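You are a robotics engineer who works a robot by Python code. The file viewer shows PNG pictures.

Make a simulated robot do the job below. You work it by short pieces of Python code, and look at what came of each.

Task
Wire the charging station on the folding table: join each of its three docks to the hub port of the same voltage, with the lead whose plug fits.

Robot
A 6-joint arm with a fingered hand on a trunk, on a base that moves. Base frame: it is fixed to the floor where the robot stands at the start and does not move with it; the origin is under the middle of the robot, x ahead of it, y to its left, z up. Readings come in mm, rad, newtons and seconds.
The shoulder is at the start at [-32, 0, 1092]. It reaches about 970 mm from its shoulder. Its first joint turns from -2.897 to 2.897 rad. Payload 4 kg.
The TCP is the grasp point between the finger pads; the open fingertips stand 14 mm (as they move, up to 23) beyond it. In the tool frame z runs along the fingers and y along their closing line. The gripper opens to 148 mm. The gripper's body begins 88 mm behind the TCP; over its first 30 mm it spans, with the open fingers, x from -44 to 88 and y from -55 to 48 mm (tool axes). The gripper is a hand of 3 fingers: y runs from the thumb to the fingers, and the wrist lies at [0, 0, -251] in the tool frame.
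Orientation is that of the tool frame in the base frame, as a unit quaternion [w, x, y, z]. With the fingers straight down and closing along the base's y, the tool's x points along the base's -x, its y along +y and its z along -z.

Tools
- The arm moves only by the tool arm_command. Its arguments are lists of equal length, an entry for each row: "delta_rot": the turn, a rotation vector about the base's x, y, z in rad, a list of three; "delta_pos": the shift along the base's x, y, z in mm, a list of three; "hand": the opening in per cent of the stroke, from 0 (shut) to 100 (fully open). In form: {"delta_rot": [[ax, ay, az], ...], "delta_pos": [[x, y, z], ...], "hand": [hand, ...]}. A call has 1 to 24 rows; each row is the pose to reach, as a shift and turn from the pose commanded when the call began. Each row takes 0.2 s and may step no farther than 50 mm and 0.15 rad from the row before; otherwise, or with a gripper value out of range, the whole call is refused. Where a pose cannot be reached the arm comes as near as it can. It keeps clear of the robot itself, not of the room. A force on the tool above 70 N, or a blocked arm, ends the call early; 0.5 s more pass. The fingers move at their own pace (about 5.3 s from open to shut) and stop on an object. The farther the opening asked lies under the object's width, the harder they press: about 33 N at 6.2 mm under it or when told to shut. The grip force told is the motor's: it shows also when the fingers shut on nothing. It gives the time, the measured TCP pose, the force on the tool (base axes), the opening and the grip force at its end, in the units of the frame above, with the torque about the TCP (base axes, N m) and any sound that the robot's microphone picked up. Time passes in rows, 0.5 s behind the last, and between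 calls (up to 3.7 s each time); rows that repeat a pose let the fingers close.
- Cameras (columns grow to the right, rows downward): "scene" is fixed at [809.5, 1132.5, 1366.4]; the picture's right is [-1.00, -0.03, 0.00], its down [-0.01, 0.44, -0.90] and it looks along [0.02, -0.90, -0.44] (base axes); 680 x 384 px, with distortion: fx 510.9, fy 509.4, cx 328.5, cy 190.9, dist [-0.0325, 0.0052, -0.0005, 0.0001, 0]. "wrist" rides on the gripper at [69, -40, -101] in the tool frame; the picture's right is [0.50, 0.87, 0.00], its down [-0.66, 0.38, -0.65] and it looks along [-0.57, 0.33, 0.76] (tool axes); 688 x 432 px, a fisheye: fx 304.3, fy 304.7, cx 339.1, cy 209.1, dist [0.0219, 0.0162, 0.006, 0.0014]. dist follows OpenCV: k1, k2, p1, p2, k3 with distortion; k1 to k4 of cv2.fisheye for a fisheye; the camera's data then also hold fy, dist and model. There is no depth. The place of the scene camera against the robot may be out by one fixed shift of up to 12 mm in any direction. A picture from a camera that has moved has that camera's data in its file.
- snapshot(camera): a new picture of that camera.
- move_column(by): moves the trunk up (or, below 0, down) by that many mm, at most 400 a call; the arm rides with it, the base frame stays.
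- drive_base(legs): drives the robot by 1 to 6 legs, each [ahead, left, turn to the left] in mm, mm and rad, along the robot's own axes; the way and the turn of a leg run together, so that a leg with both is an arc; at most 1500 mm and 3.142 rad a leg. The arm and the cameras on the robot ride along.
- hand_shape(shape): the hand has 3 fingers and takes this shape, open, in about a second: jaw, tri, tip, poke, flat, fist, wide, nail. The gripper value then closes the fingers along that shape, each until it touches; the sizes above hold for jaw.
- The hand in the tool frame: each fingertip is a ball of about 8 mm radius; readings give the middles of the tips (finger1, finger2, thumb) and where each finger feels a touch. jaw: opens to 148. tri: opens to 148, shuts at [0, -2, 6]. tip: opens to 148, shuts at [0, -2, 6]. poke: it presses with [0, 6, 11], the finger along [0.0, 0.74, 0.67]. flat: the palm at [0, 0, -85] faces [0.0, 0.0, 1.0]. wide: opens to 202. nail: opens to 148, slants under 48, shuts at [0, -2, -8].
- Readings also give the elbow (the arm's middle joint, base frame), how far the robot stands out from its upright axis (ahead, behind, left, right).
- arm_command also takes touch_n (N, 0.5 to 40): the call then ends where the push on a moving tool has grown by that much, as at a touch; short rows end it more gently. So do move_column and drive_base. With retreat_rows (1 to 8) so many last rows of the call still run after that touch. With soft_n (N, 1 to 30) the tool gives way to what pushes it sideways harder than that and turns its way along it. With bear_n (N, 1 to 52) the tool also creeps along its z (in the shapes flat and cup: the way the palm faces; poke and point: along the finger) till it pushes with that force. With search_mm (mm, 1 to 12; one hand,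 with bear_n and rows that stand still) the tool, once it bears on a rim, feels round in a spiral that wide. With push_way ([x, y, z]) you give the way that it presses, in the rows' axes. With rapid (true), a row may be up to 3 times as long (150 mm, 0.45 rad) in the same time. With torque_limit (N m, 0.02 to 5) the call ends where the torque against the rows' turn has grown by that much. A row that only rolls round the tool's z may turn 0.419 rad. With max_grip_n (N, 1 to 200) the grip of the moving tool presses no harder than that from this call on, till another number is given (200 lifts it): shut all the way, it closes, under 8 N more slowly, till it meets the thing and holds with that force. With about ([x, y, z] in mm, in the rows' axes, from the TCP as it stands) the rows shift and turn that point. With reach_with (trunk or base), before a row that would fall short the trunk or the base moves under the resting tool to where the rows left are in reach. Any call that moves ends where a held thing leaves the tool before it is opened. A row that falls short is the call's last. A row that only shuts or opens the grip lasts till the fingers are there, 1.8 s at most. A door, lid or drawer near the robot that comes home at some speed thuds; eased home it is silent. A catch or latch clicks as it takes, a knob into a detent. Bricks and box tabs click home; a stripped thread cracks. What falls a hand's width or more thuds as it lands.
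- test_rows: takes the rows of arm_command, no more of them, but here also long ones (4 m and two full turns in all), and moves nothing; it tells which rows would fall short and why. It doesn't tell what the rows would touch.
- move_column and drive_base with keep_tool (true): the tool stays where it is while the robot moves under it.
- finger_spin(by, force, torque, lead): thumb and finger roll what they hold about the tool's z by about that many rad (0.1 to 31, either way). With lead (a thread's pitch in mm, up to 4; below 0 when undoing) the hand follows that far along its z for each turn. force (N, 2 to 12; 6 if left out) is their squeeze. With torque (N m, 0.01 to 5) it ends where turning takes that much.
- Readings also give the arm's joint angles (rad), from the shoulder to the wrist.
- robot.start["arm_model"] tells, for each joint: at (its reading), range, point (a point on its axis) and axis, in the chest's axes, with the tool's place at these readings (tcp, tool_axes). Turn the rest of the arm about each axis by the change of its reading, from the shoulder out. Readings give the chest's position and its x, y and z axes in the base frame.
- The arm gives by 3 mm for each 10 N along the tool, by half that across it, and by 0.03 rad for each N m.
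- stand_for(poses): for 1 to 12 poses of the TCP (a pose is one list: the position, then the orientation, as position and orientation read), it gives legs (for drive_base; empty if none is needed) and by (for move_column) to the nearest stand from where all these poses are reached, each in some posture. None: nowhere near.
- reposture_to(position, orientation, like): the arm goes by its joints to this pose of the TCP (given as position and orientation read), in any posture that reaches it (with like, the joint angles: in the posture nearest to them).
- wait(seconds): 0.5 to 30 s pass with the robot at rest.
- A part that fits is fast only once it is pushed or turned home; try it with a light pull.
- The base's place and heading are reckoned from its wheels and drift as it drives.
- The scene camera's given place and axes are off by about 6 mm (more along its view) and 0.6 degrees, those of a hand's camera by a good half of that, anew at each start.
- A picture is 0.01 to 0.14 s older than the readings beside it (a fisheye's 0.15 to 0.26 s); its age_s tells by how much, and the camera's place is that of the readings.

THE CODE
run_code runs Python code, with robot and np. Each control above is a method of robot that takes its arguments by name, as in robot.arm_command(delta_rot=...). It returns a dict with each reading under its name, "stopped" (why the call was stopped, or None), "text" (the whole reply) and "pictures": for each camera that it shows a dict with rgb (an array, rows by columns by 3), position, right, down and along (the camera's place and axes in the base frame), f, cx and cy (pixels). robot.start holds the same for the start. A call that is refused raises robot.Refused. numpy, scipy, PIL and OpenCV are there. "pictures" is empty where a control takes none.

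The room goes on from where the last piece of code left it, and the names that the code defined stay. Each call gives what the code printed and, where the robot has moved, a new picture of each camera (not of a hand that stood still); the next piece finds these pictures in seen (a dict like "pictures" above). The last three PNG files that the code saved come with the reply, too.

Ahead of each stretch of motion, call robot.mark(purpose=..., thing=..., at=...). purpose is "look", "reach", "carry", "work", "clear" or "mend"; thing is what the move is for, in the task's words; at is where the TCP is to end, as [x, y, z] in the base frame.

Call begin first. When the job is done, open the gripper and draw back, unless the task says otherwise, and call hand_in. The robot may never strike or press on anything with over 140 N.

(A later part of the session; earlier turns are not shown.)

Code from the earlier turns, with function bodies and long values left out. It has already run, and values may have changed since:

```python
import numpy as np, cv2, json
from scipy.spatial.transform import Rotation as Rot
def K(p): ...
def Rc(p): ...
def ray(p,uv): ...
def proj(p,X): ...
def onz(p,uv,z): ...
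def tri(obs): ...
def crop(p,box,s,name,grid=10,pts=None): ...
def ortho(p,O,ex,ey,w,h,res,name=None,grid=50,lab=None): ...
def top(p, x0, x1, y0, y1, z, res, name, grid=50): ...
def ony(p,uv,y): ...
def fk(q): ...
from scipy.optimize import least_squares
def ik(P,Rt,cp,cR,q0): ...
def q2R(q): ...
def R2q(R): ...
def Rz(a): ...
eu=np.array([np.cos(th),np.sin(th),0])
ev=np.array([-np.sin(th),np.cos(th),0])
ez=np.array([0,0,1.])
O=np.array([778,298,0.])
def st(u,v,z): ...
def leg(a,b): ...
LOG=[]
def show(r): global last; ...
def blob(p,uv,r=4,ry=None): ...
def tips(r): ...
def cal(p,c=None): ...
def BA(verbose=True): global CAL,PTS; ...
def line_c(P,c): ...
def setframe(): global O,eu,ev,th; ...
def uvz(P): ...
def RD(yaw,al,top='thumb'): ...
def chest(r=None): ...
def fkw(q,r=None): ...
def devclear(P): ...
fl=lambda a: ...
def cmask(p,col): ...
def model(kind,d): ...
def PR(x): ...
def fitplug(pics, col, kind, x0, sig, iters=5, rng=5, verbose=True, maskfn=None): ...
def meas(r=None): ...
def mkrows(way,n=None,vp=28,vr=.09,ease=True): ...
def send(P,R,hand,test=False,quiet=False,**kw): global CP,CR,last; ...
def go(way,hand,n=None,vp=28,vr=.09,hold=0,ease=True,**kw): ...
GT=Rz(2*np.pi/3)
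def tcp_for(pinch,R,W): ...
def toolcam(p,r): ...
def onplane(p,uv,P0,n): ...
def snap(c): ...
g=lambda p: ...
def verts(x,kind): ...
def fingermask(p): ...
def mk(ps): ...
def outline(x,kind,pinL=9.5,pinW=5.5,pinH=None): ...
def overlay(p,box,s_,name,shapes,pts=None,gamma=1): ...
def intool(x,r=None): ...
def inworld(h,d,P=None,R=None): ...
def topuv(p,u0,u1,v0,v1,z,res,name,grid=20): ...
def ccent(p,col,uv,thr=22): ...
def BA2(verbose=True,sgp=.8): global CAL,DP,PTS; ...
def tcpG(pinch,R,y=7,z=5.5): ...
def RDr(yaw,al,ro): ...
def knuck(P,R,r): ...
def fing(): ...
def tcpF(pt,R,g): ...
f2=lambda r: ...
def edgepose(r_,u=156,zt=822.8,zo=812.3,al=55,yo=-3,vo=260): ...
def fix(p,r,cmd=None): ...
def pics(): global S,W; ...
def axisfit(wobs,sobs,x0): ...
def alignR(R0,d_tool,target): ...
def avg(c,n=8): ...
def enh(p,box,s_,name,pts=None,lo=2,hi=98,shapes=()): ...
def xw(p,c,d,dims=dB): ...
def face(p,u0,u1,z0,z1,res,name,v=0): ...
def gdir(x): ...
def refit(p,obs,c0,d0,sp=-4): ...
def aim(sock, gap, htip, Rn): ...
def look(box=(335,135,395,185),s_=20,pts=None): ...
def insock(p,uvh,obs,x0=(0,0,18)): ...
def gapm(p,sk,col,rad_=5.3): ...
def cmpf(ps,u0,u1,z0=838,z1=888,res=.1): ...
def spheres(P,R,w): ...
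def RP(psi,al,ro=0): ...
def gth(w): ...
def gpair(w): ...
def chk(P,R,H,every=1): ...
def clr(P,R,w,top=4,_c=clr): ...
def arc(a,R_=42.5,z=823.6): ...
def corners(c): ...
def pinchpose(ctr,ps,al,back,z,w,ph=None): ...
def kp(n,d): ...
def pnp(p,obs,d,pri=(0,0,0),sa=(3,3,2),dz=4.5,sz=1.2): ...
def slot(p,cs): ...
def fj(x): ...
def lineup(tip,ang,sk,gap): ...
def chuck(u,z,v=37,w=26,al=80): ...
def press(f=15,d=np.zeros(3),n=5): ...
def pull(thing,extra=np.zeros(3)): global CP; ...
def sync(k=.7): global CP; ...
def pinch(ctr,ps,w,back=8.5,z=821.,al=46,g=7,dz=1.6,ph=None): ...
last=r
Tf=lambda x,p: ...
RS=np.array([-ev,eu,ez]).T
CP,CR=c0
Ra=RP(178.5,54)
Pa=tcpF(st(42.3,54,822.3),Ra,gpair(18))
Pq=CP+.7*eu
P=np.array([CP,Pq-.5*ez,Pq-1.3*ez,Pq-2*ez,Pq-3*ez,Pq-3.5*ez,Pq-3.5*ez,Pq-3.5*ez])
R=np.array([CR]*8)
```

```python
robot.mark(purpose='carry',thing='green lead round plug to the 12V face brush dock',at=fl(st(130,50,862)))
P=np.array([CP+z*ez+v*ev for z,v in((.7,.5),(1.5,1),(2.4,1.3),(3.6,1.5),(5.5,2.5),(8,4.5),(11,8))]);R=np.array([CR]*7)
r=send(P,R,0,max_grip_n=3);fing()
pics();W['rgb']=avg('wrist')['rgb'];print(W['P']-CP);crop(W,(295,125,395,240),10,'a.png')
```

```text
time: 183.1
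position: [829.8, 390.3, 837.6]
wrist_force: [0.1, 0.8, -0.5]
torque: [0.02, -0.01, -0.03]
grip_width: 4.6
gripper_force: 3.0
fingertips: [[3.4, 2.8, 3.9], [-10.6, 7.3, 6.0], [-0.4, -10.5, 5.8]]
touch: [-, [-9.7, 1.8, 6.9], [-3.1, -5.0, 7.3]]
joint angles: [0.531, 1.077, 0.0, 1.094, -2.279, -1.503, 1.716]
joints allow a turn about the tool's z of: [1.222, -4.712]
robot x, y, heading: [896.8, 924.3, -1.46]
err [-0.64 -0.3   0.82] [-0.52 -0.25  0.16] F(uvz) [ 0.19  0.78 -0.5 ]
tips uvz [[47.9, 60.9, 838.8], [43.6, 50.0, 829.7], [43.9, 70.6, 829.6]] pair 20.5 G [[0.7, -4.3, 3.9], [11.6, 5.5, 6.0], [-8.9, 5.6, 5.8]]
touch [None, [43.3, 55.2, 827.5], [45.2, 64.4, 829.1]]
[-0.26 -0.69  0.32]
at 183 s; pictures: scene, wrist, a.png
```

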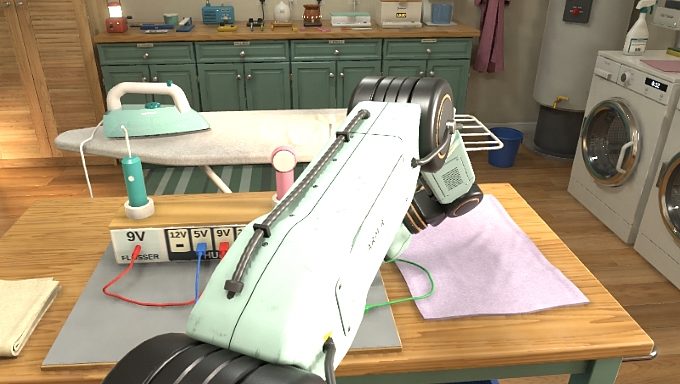

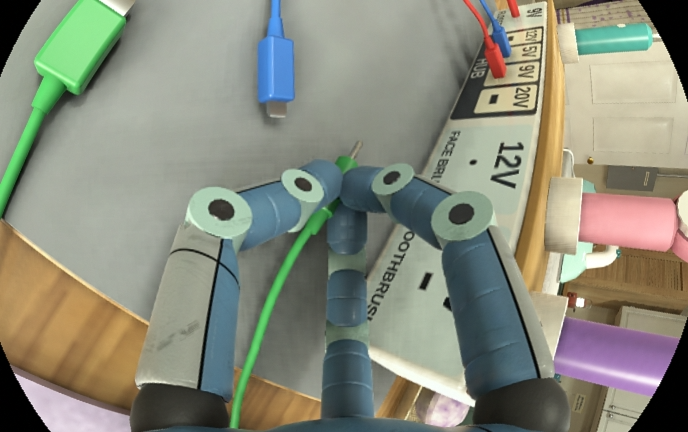

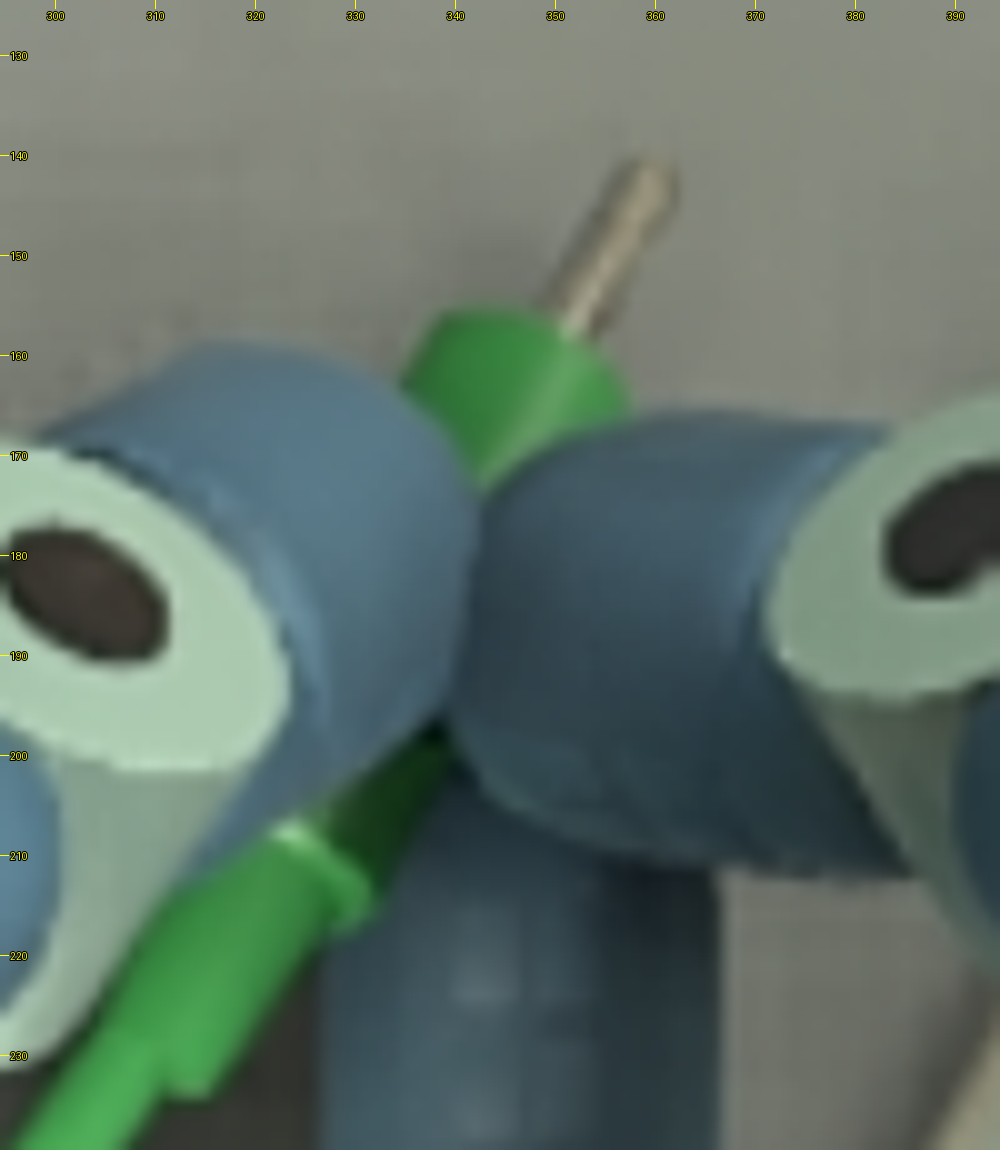

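```python
gp=[1.3,5.6,5.9]
def at(u,v,z,ps,al=54): R=RP(ps,al);return tcpF(st(u,v,z),R,gp),R
way=[at(85,72,846,168),at(130,80,854,138),at(141,70,856,110),at(130.5,50,856,88)]
P,R=mkrows(way,n=24);chk(P,R,6,4)
r=send(P,R,0);fing()
pics();W['rgb']=avg('wrist')['rgb'];print(W['P']-CP);crop(W,(295,110,405,240),9,'a.png')
```

```text
0 [ 52.  64. 840.] [ 0.53  1.03  0.    1.19 -2.25 -1.45  1.71] 0.0 [(16.7, 'f2_2', 'station'), (17.6, 'f2_1', 'mat')]
4 [ 90.  75. 855.] [ 0.51  0.85  0.    1.55 -2.06 -1.23  1.66] 0.0 [(32.2, 'f2_1', 'mat'), (32.2, 'th_1', 'mat')]
8 [116.  79. 860.] [ 0.47  0.72  0.    1.85 -1.73 -1.03  1.55] 0.0 [(36.7, 'f2_1', 'mat'), (36.7, 'th_1', 'mat')]
12 [134.  79. 863.] [ 0.4   0.63 -0.    2.1  -1.26 -0.89  1.38] 0.0 [(39.8, 'f2_1', 'mat'), (39.8, 'th_1', 'mat')]
16 [141.  72. 864.] [ 0.27  0.58 -0.    2.24 -0.73 -0.84  1.22] 0.0 [(41.0, 'f2_1', 'mat'), (41.0, 'th_1', 'mat')]
20 [135.  59. 864.] [ 0.15  0.57 -0.    2.27 -0.29 -0.81  1.13] 0.0 [(39.3, 'f1_0', 'station'), (41.1, 'f2_1', 'mat')]
23 [132.  51. 864.] [ 0.08  0.57 -0.    2.26 -0.06 -0.79  1.08] 0.0 [(32.1, 'f1_0', 'station'), (41.1, 'f2_1', 'mat')]
time: 188.1
position: [921.5, 391.0, 863.4]
wrist_force: [0.0, -0.3, 0.4]
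torque: [0.0, 0.01, -0.01]
grip_width: 4.8
gripper_force: 3.2
fingertips: [[3.4, 2.8, 3.9], [-10.4, 8.3, 5.4], [-0.4, -10.5, 5.8]]
touch: [-, [-9.0, 2.0, 6.9], [-2.6, -5.6, 7.6]]
joint angles: [0.084, 0.571, 0.0, 2.258, -0.065, -0.794, 1.07]
joints allow a turn about the tool's z of: [1.92, -4.014]
robot x, y, heading: [896.8, 924.3, -1.46]
err [ 1.48  0.82 -0.6 ] [-0.38  0.4   0.36] F(uvz) [-0.03 -0.3   0.4 ]
tips uvz [[132.5, 46.4, 864.7], [120.9, 50.9, 856.4], [142.2, 50.4, 855.4]] pair 21.3 G [[0.7, -4.3, 3.9], [12.4, 4.9, 5.4], [-8.9, 5.6, 5.8]]
touch [None, [127.1, 50.6, 853.9], [136.8, 48.7, 854.8]]
[ 0.98  0.74 -0.35]
at 188 s; pictures: scene, wrist, a.png
```

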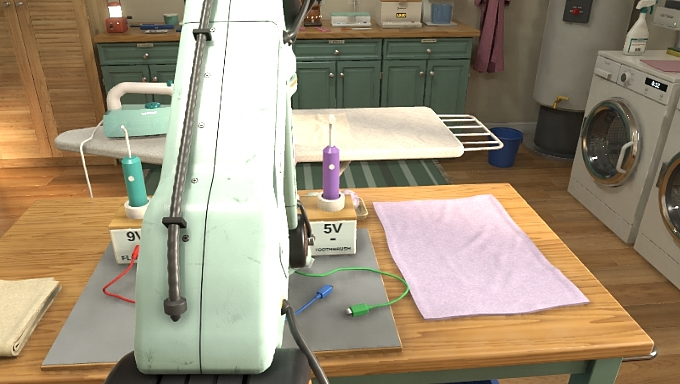

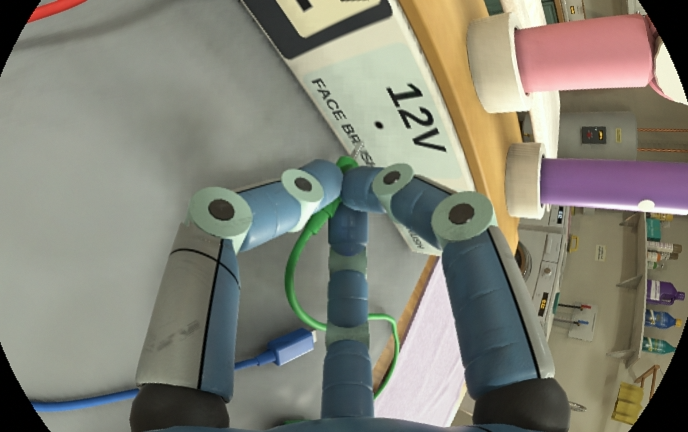

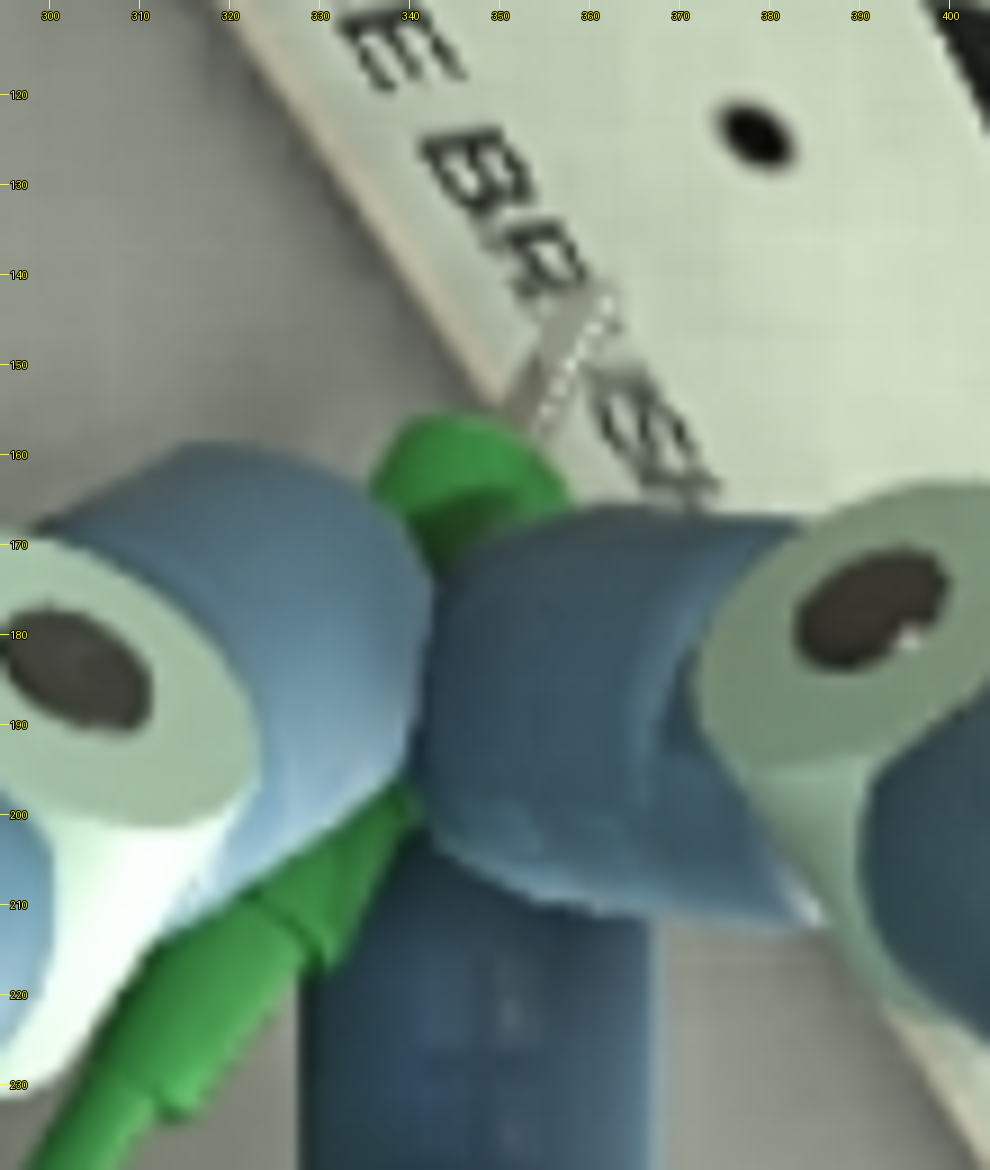

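```python
c=cal(W);T=W['P']+np.array(last['fingertips'])@W['R'].T;m=(T[1]+T[2])/2;print('mid',uvz(m))
for nm,pts,dz in (('t179',[(356.5,139.8),(320,214),(308.5,233.5)],4.5),('t181',[(359.3,138.5),(324.5,214),(313.5,236)],2.8)):
    q=np.array([uvz(onz(c,uv,m[2]-dz)) for uv in pts]);print(nm,q.round(1).tolist(),np.linalg.norm(q[0]-q[1]),np.linalg.norm(q[0]-q[2]),np.degrees(np.arctan2(q[0,0]-q[2,0],q[2,1]-q[0,1])))
def axfit(p,obs,dz=3.2,pri=(3,0)):
    c=cal(p);T=p['P']+np.array(p['r']['fingertips'])@p['R'].T;m=(T[1]+T[2])/2
    Rr=lambda x:RS@Rot.from_euler('ZY',x[3:],degrees=True).as_matrix()
    def f(x):
        R=Rr(x);l=R.T@(m-x[:3]);return np.concatenate([(proj(c,x[:3]-s_*R[:,0])[0]-uv)/.6 for s_,uv in obs]+[(x[3:]-pri)/8,[l[1]/.6,(l[2]-dz)/.8]])
    r=least_squares(f,np.r_[m-33*ev-3*ez,0,0]);x=r.x;print('tip',uvz(x[:3]),'yaw(+u),pitch(down)',x[3:],'sd',np.sqrt(np.diag(np.linalg.inv(r.jac.T@r.jac))),r.fun.round(1));return x[:3],x[3:]
tip,ang=axfit(W,[(0,(360.7,141.3)),(40.5,(321,213.5)),(50.5,(309,231))])
sk=onplane(c,(378.3,124.6),O,ev);print(uvz(sk))
```

```text
mid [131.07  50.61 856.15]
t179 [[136.3, 18.2, 851.7], [130.2, 58.7, 851.7], [129.6, 68.7, 851.7]] 40.9807736705489 50.97876241524958 7.556586066832464
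t181 [[136.6, 17.7, 853.4], [129.4, 57.9, 853.4], [128.0, 68.5, 853.4]] 40.80589921677893 51.52558656685729 9.602612469375076
tip [134.73  17.78 853.21] yaw(+u),pitch(down) [ 5.75 -1.7 ] sd [0.41 0.33 0.53 0.76 0.91] [ 0.4  0.4 -0.6 -2.1  0.6  1.9  0.3 -0.2 -0.6  0.9]
[131.    -0.   852.27]
at 188 s; pictures: none, as the robot has not moved
```

```python
Pn,Rn=lineup(tip-.3*ev,[ang[0],ang[1],0],sk,3)
r=go([(Pn,Rn)],0,n=5,touch_n=2);fing()
pics();W['rgb']=avg('wrist',16)['rgb'];print(W['P']-CP,uvz(cal(W)['position']));enh(W,(335,120,390,170),20,'a.png');crop(W,(295,110,405,240),9,'b.png');face(W,112,142,834,862,.035,'c.png')
```

```text
time: 189.4
position: [921.8, 375.9, 864.3]
wrist_force: [-0.2, -0.9, -0.1]
torque: [-0.02, -0.01, 0.0]
grip_width: 4.7
gripper_force: 2.8
fingertips: [[3.4, 2.8, 3.9], [-10.4, 8.3, 5.4], [-0.4, -10.5, 5.8]]
touch: [-, [-8.6, 2.4, 6.9], [-3.1, -4.0, 6.7]]
joint angles: [0.028, 0.572, 0.0, 2.201, 0.134, -0.714, 1.002]
joints allow a turn about the tool's z of: [1.92, -4.014]
robot x, y, heading: [896.8, 924.3, -1.46]
err [0.36 0.45 0.22] [-0.65  0.48  0.26] F(uvz) [-0.3  -0.87 -0.1 ]
tips uvz [[130.5, 31.5, 865.4], [119.5, 37.3, 857.3], [140.6, 34.6, 856.2]] pair 21.3 G [[0.7, -4.3, 3.9], [12.4, 4.9, 5.4], [-8.9, 5.6, 5.8]]
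touch [None, [125.3, 36.2, 855.2], [133.5, 34.3, 856.5]]
[0.11 0.73 0.52] [207.51  81.8  950.76]
at 189 s; pictures: scene, wrist, a.png, b.png, c.png
```

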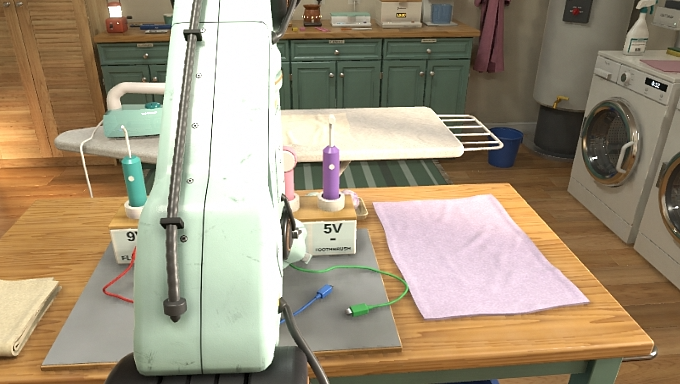

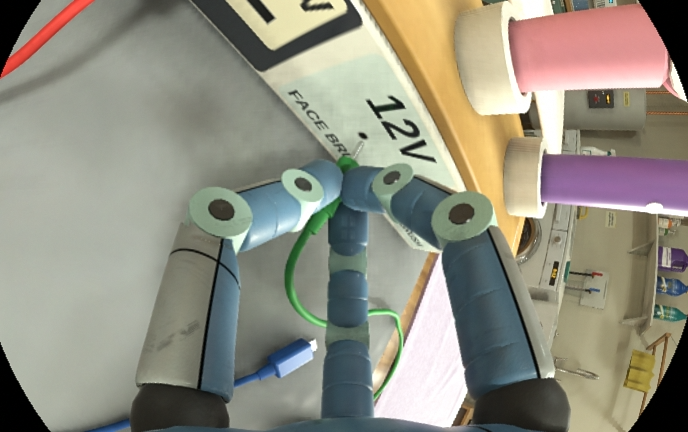

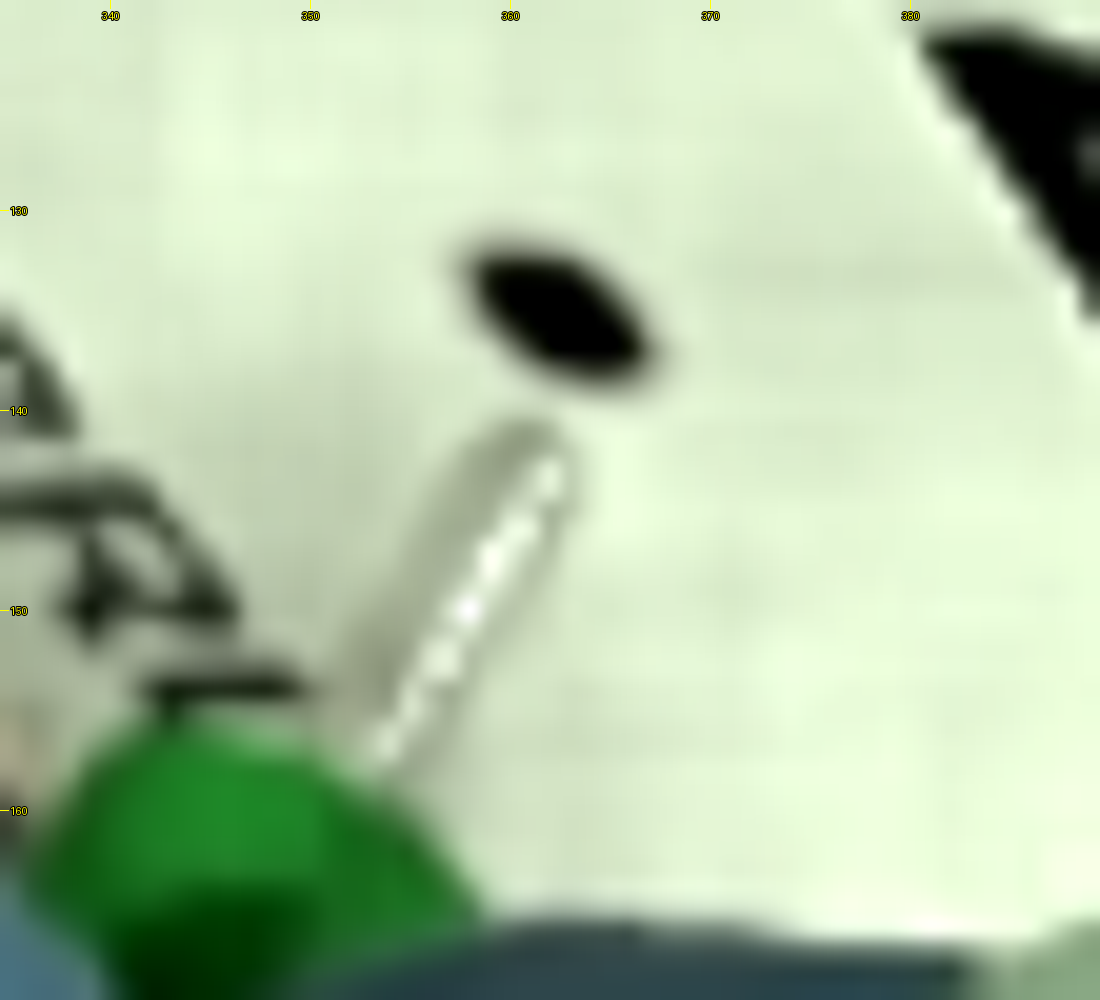

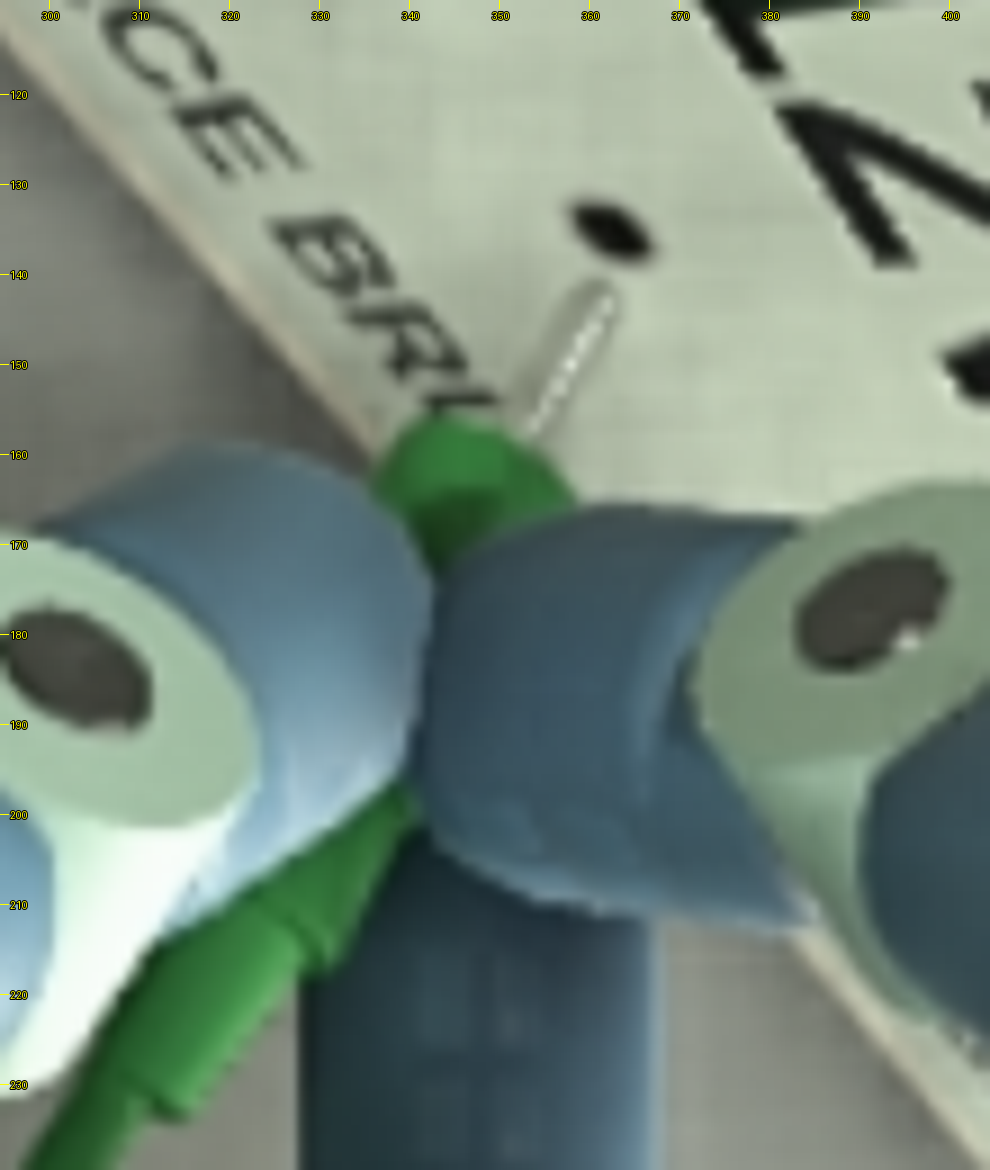

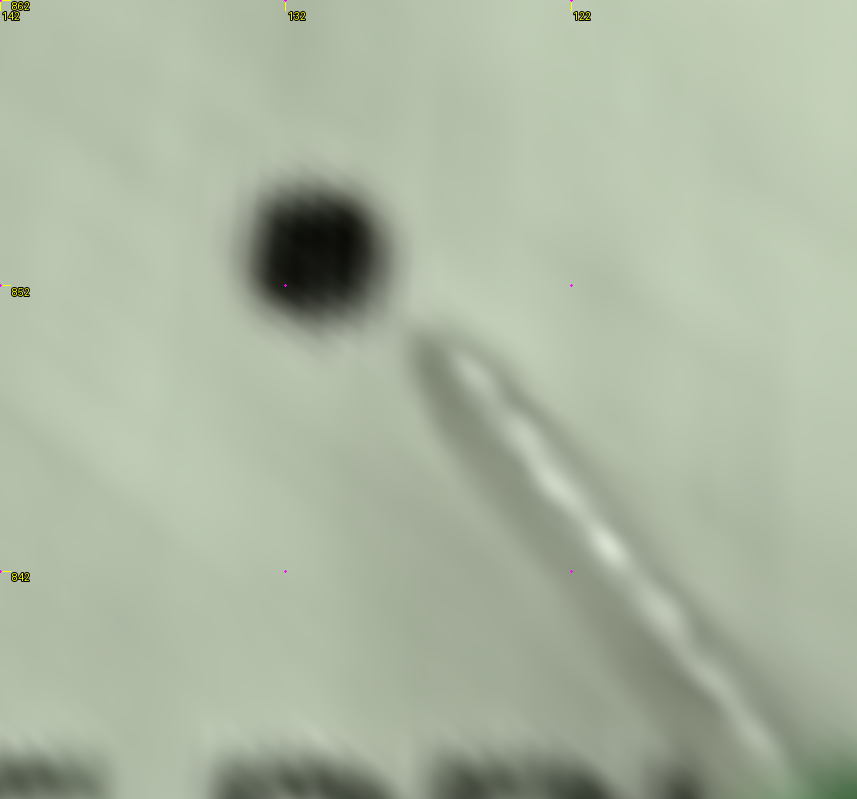

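```python
robot.mark(purpose='work',thing='green lead round plug into the 12V face brush dock',at=fl(CP-14*ev))
Pst=CP.copy();d=.9*eu-.6*ez
r=send(np.array([CP+d-1.5*ev,CP+d-3.2*ev,CP+d-4.8*ev]),np.array([CR]*3),0);fing()
pics();W['rgb']=avg('wrist',16)['rgb'];print(W['P']-CP);crop(W,(295,110,405,240),9,'b.png');face(W,112,142,834,862,.035,'c.png')
```

```text
time: 190.3
position: [923.3, 371.8, 864.7]
wrist_force: [0.2, 1.3, 0.2]
torque: [0.03, -0.01, -0.01]
grip_width: 4.8
gripper_force: 3.6
fingertips: [[3.4, 2.8, 3.9], [-10.4, 8.3, 5.4], [-0.4, -10.5, 5.8]]
touch: [-, [-9.0, 2.8, 6.3], [-3.2, -5.0, 7.2]]
joint angles: [0.024, 0.578, 0.0, 2.185, 0.141, -0.703, 0.998]
joints allow a turn about the tool's z of: [1.92, -4.014]
robot x, y, heading: [896.8, 924.3, -1.46]
err [0.42 1.02 1.22] [-0.65  0.48  0.26] F(uvz) [0.35 1.27 0.2 ]
tips uvz [[131.6, 27.2, 865.8], [120.5, 33.1, 857.7], [141.6, 30.4, 856.6]] pair 21.3 G [[0.7, -4.3, 3.9], [12.4, 4.9, 5.4], [-8.9, 5.6, 5.8]]
touch [None, [125.9, 32.5, 855.9], [135.3, 29.9, 856.1]]
[0.14 1.19 1.07]
at 190 s; pictures: scene, wrist, b.png, c.png
```

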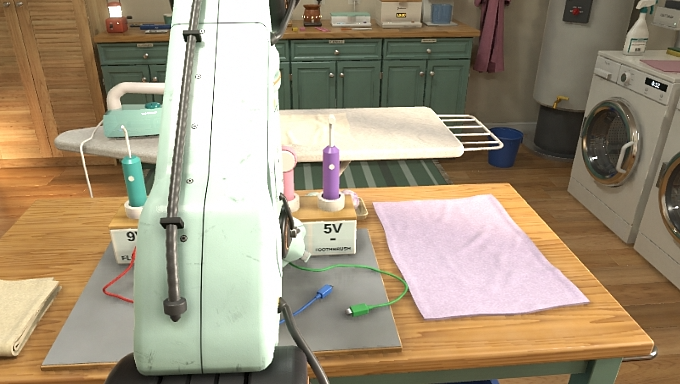

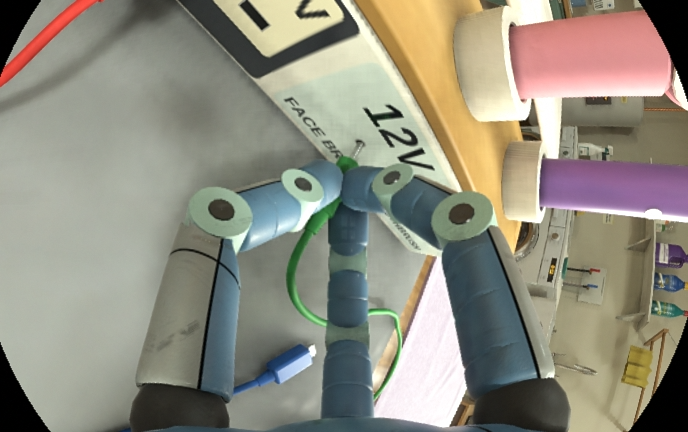

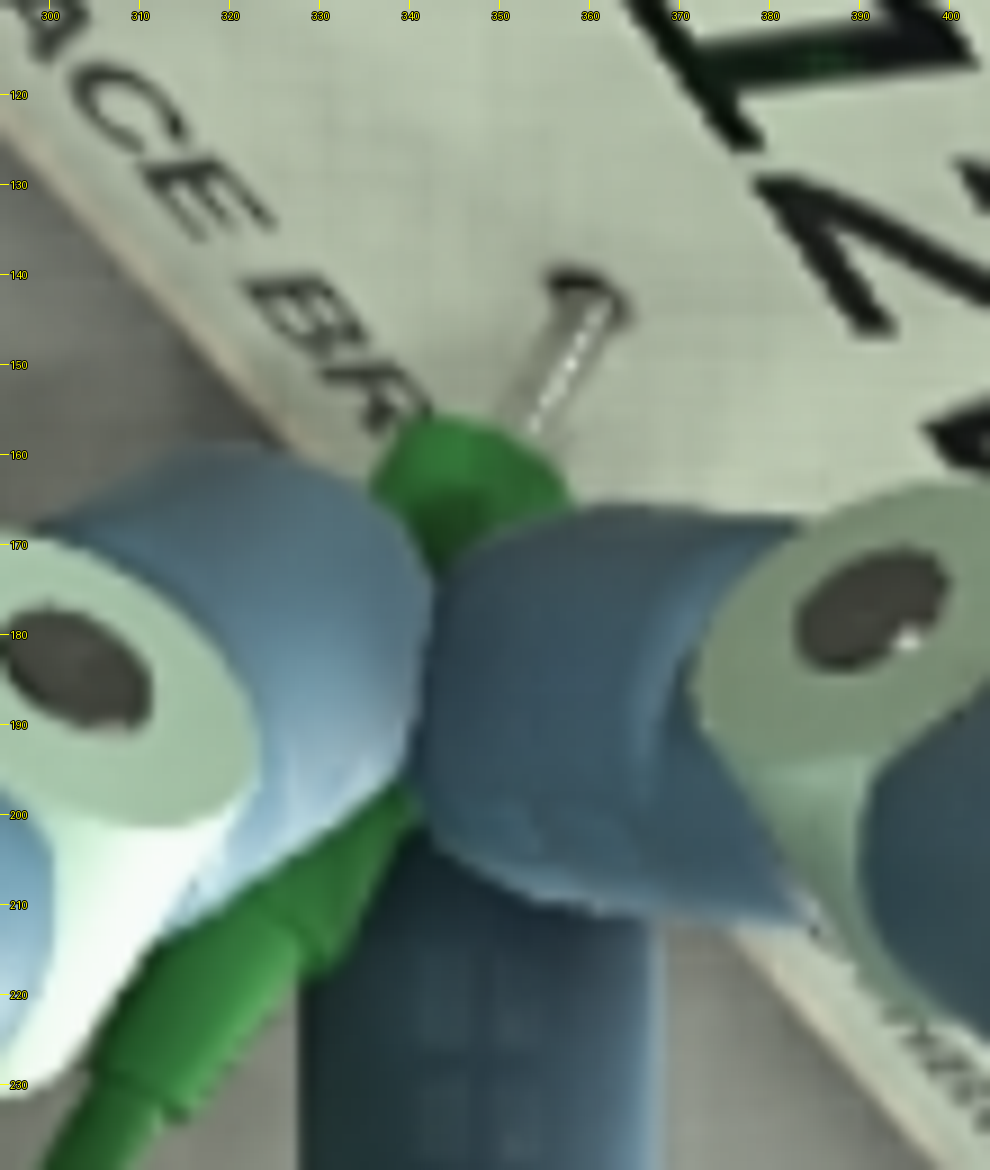

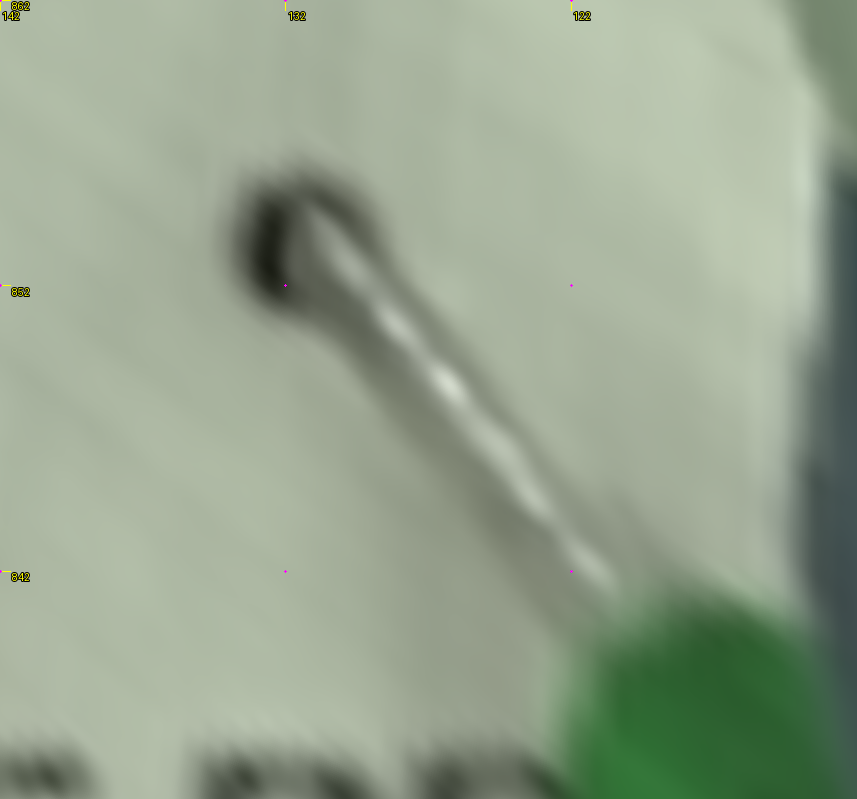

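```python
d=.5*eu
r=send(np.array([CP+d-k*ev for k in (.7,1.8,3,4.2,5.4,6.6,7.8,9)]),np.array([CR]*8),0,touch_n=2);fing();print(uvz(meas()[0])-uvz(Pst))
pics();W['rgb']=avg('wrist',16)['rgb'];print(W['P']-CP);crop(W,(295,110,405,240),9,'b.png');face(W,112,142,834,862,.035,'c.png')
```

```text
time: 191.4
position: [923.7, 367.5, 864.3]
wrist_force: [0.0, -0.7, 0.6]
torque: [-0.01, 0.03, 0.03]
grip_width: 0.2
gripper_force: 0.1
fingertips: [[5.0, 3.7, 6.5], [-9.1, 4.4, 5.6], [0.4, -8.0, 6.8]]
joint angles: [0.023, 0.583, 0.0, 2.169, 0.145, -0.695, 0.995]
joints allow a turn about the tool's z of: [1.92, -4.014]
robot x, y, heading: [896.8, 924.3, -1.46]
stopped in row 5: the held thing left the tool; the commanded pose is now the measured one
err [-0.69  5.6   0.82] [-0.65  0.48  0.26] F(uvz) [-0.08 -0.7   0.6 ]
tips uvz [[131.1, 19.7, 865.3], [124.4, 28.5, 856.5], [139.5, 24.4, 857.2]] pair 15.7 G [[0.7, -6.2, 6.5], [8.4, 5.7, 5.6], [-7.1, 3.7, 6.8]]
[ 1.34 -8.15  0.22]
[ 0.24 -1.08 -0.81]
at 192 s; pictures: scene, wrist, b.png, c.png
```

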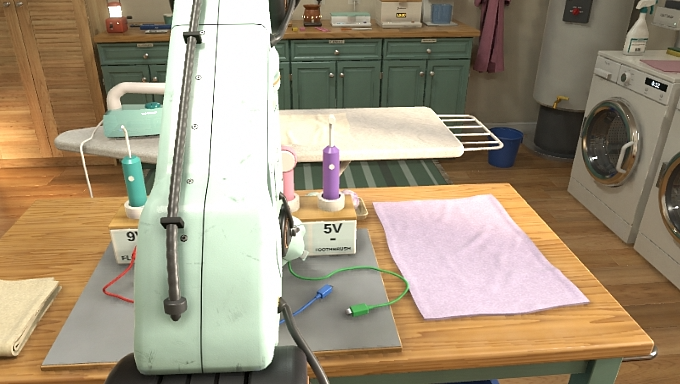

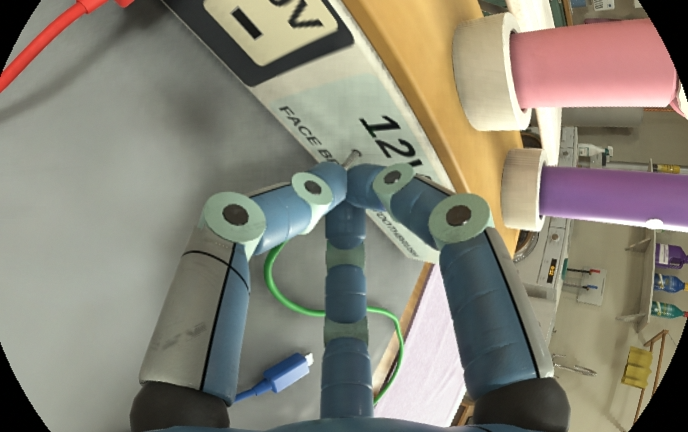

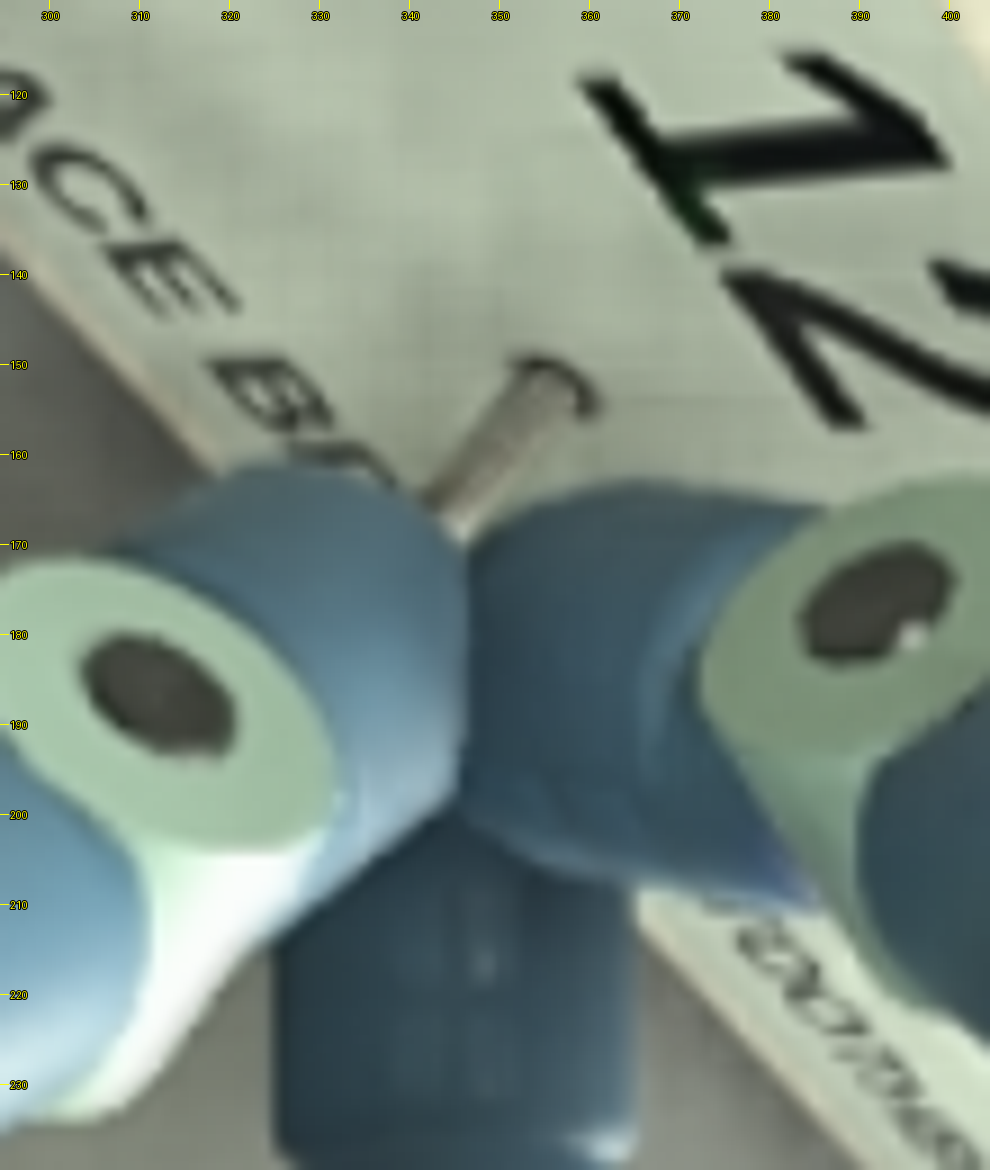

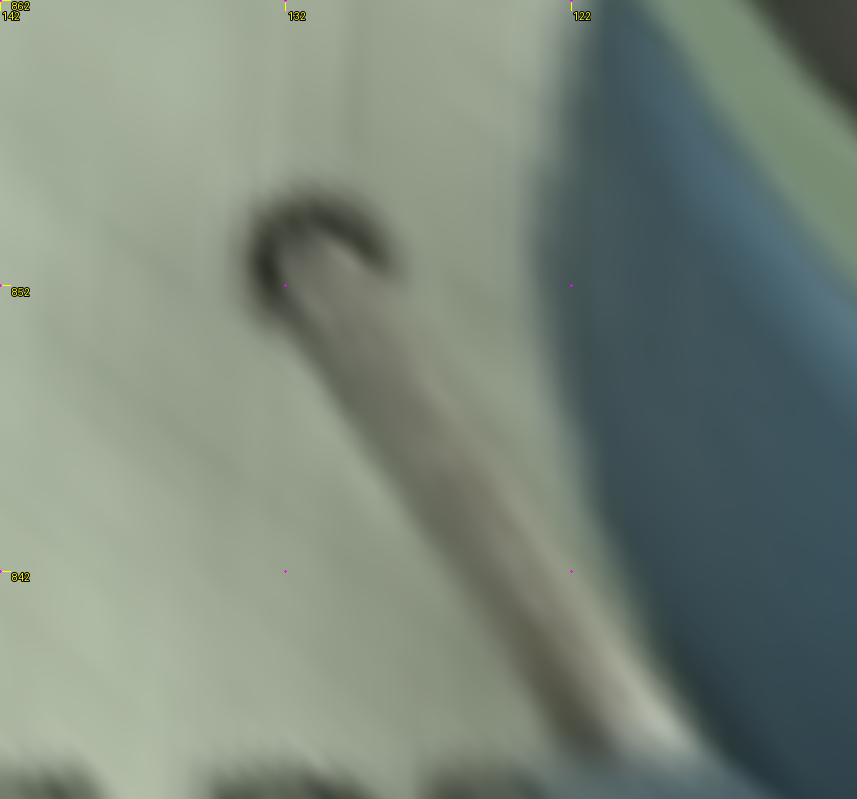

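```python
CP=W['P'].copy()
R70=RP(90,70);Pb=tcpF(st(130.5,38,864),R70,[0,0,5])
robot.mark(purpose='mend',thing='green lead round plug in the 12V face brush dock',at=fl(Pb))
P,R=mkrows([(CP+7*ez+3*ev,CR),(Pb,R70)],n=7);H=[0,0,0,22,22,22,22];chk(P,R,H,3)
r=send(P,R,H,max_grip_n=5);fing()
pics();W['rgb']=avg('wrist')['rgb'];print(W['P']-CP,np.degrees(Rot.from_matrix(W['R']@CR.T).as_rotvec()));enh(W,(260,110,390,260),7,'a.png',lo=1,hi=99);S['rgb']=avg('scene')['rgb'];crop(S,(265,225,345,300),13,'b.png')
```

```text
0 [133.  30. 868.] [ 0.03  0.57 -0.    2.19  0.13 -0.71  1.  ] 0.0 [(12.9, 'f1_0', 'station'), (19.1, 'th_0', 'station')]
3 [132.  37. 868.] [ 0.07  0.65 -0.    2.25 -0.01 -1.01  1.06] 0.0 [(15.1, 'f1_0', 'station'), (27.0, 'f1_1', 'station')]
6 [131.  43. 866.] [ 0.11  0.73 -0.    2.27 -0.11 -1.25  1.06] 0.0 [(22.6, 'f1_0', 'station'), (32.2, 'f2_2', 'mat')]
time: 193.9
position: [919.7, 380.5, 865.9]
wrist_force: [-0.4, -0.2, 0.0]
torque: [-0.01, -0.01, 0.01]
grip_width: 22.2
gripper_force: 0.1
fingertips: [[16.3, 10.6, 5.8], [-17.4, 9.2, 6.0], [-0.3, -18.8, 5.4]]
joint angles: [0.108, 0.733, 0.0, 2.271, -0.112, -1.239, 1.068]
joints allow a turn about the tool's z of: [1.92, -4.014]
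robot x, y, heading: [896.8, 924.3, -1.46]
err [ 0.03 -0.85  0.19] [ 0.24 -0.29  0.08] F(uvz) [-0.42 -0.15  0.  ]
tips uvz [[129.3, 29.7, 882.1], [113.8, 39.8, 853.9], [146.6, 40.1, 855.1]] pair 32.8 G [[1.0, -19.4, 5.8], [16.7, 10.5, 6.0], [-16.1, 9.7, 5.4]]
[ 0.6  -0.48  0.01] [ 0.17 -0.25  0.11]
at 194 s; pictures: scene, wrist, a.png, b.png
```

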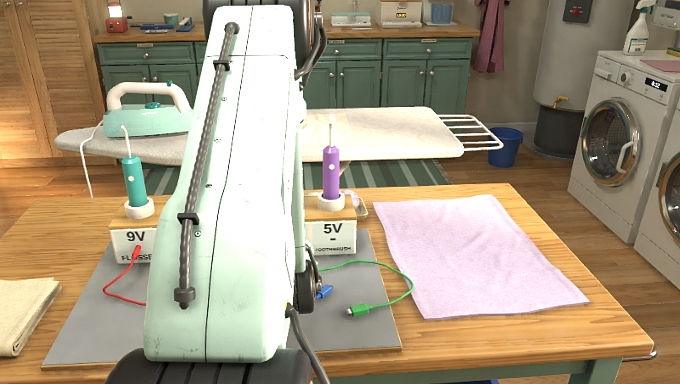

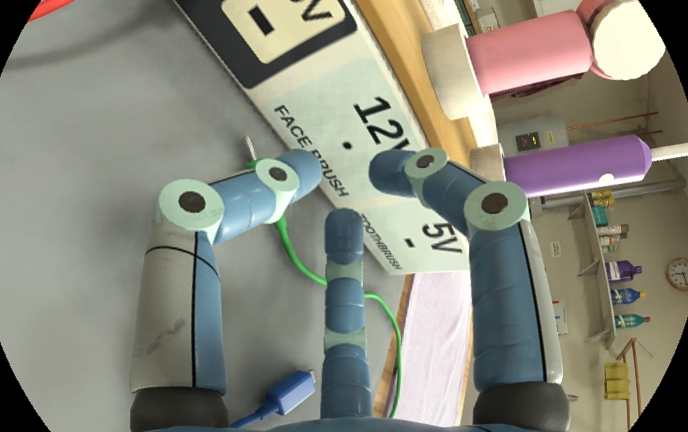

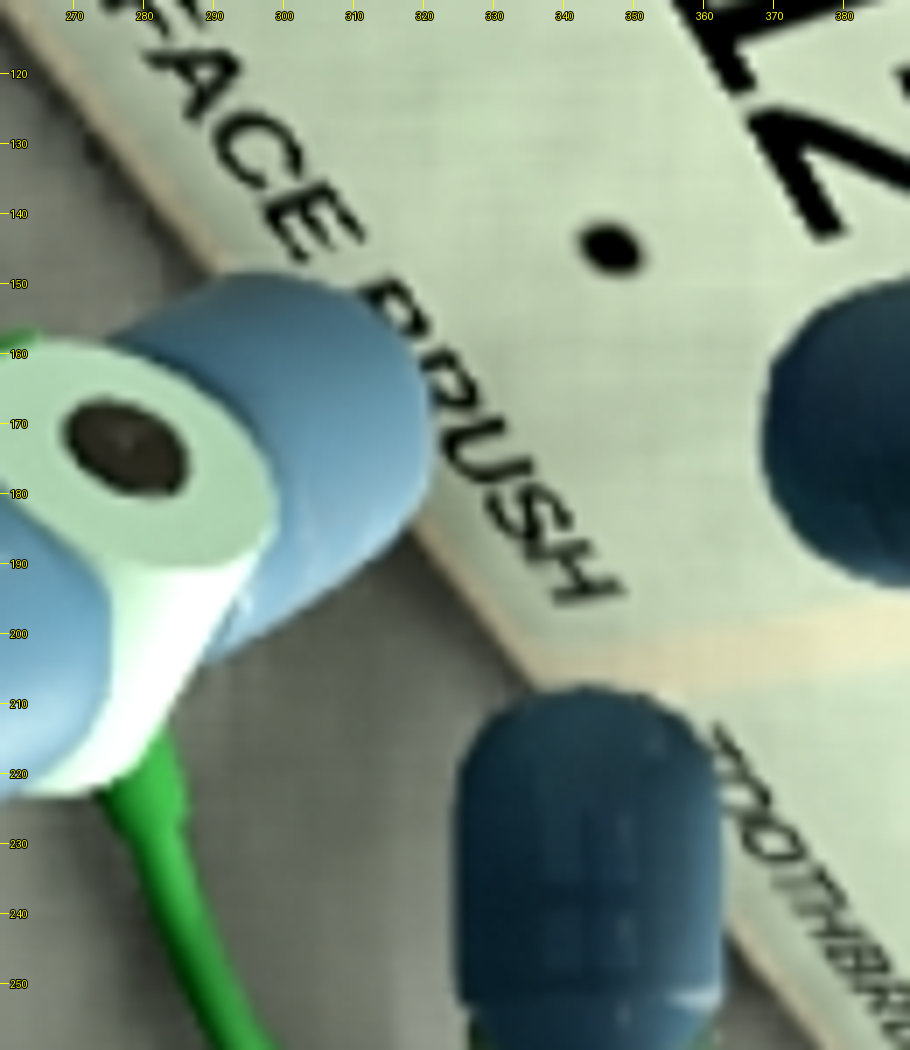

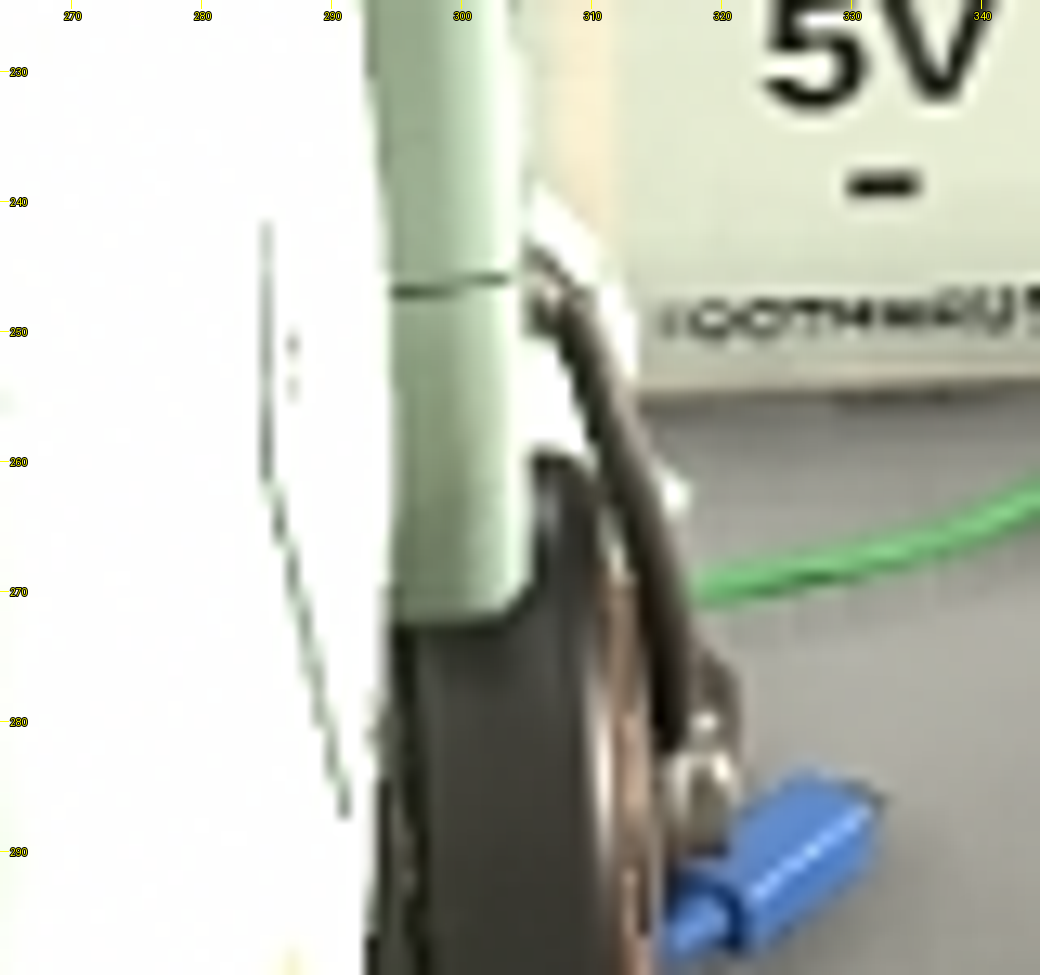

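```python
topuv(W,60,190,-10,100,818.3,.12,'a.png',10);topuv(S,-200,100,-40,280,813.3,.3,'b.png',20)
print(uvz(onz(cal(W),(247,135),818.3)),uvz(onz(cal(W),(281,227),818.3)))
cp,cR=chest();q0=np.array(last['joint angles'])
for (u,v,z,al,p1) in ((-47,85,818,58,180),(-47,85,818,58,165),(-100,85,900,54,170),(-100,60,900,54,160),(-80,85,840,54,170)):
    q=q0.copy()
    for ps in np.linspace(90,p1,8):
        R=RP(ps,al);P=tcpF(st(u,v,z),R,gpair(10));q,e=ik(P,R,cp,cR,q)
    print(u,v,al,p1,q.round(2),round(e,1))
```

```text
[164.57  18.08 818.3 ] [119.82  41.25 818.3 ]
-47 85 58 180 [ 0.67  1.29  0.    0.72 -2.32 -1.76  1.75] 0.0
-47 85 58 165 [ 0.71  1.13  0.    1.1  -2.18 -1.51  1.71] 0.0
-100 85 54 170 [ 0.76  1.1   0.    0.85 -2.3  -1.72  1.85] 0.0
-100 60 54 160 [ 0.76  1.05  0.    0.95 -2.21 -1.58  1.92] 0.0
-80 85 54 170 [ 0.73  1.16 -0.    0.91 -2.29 -1.62  1.78] 0.0
at 194 s; pictures: a.png, b.png
```

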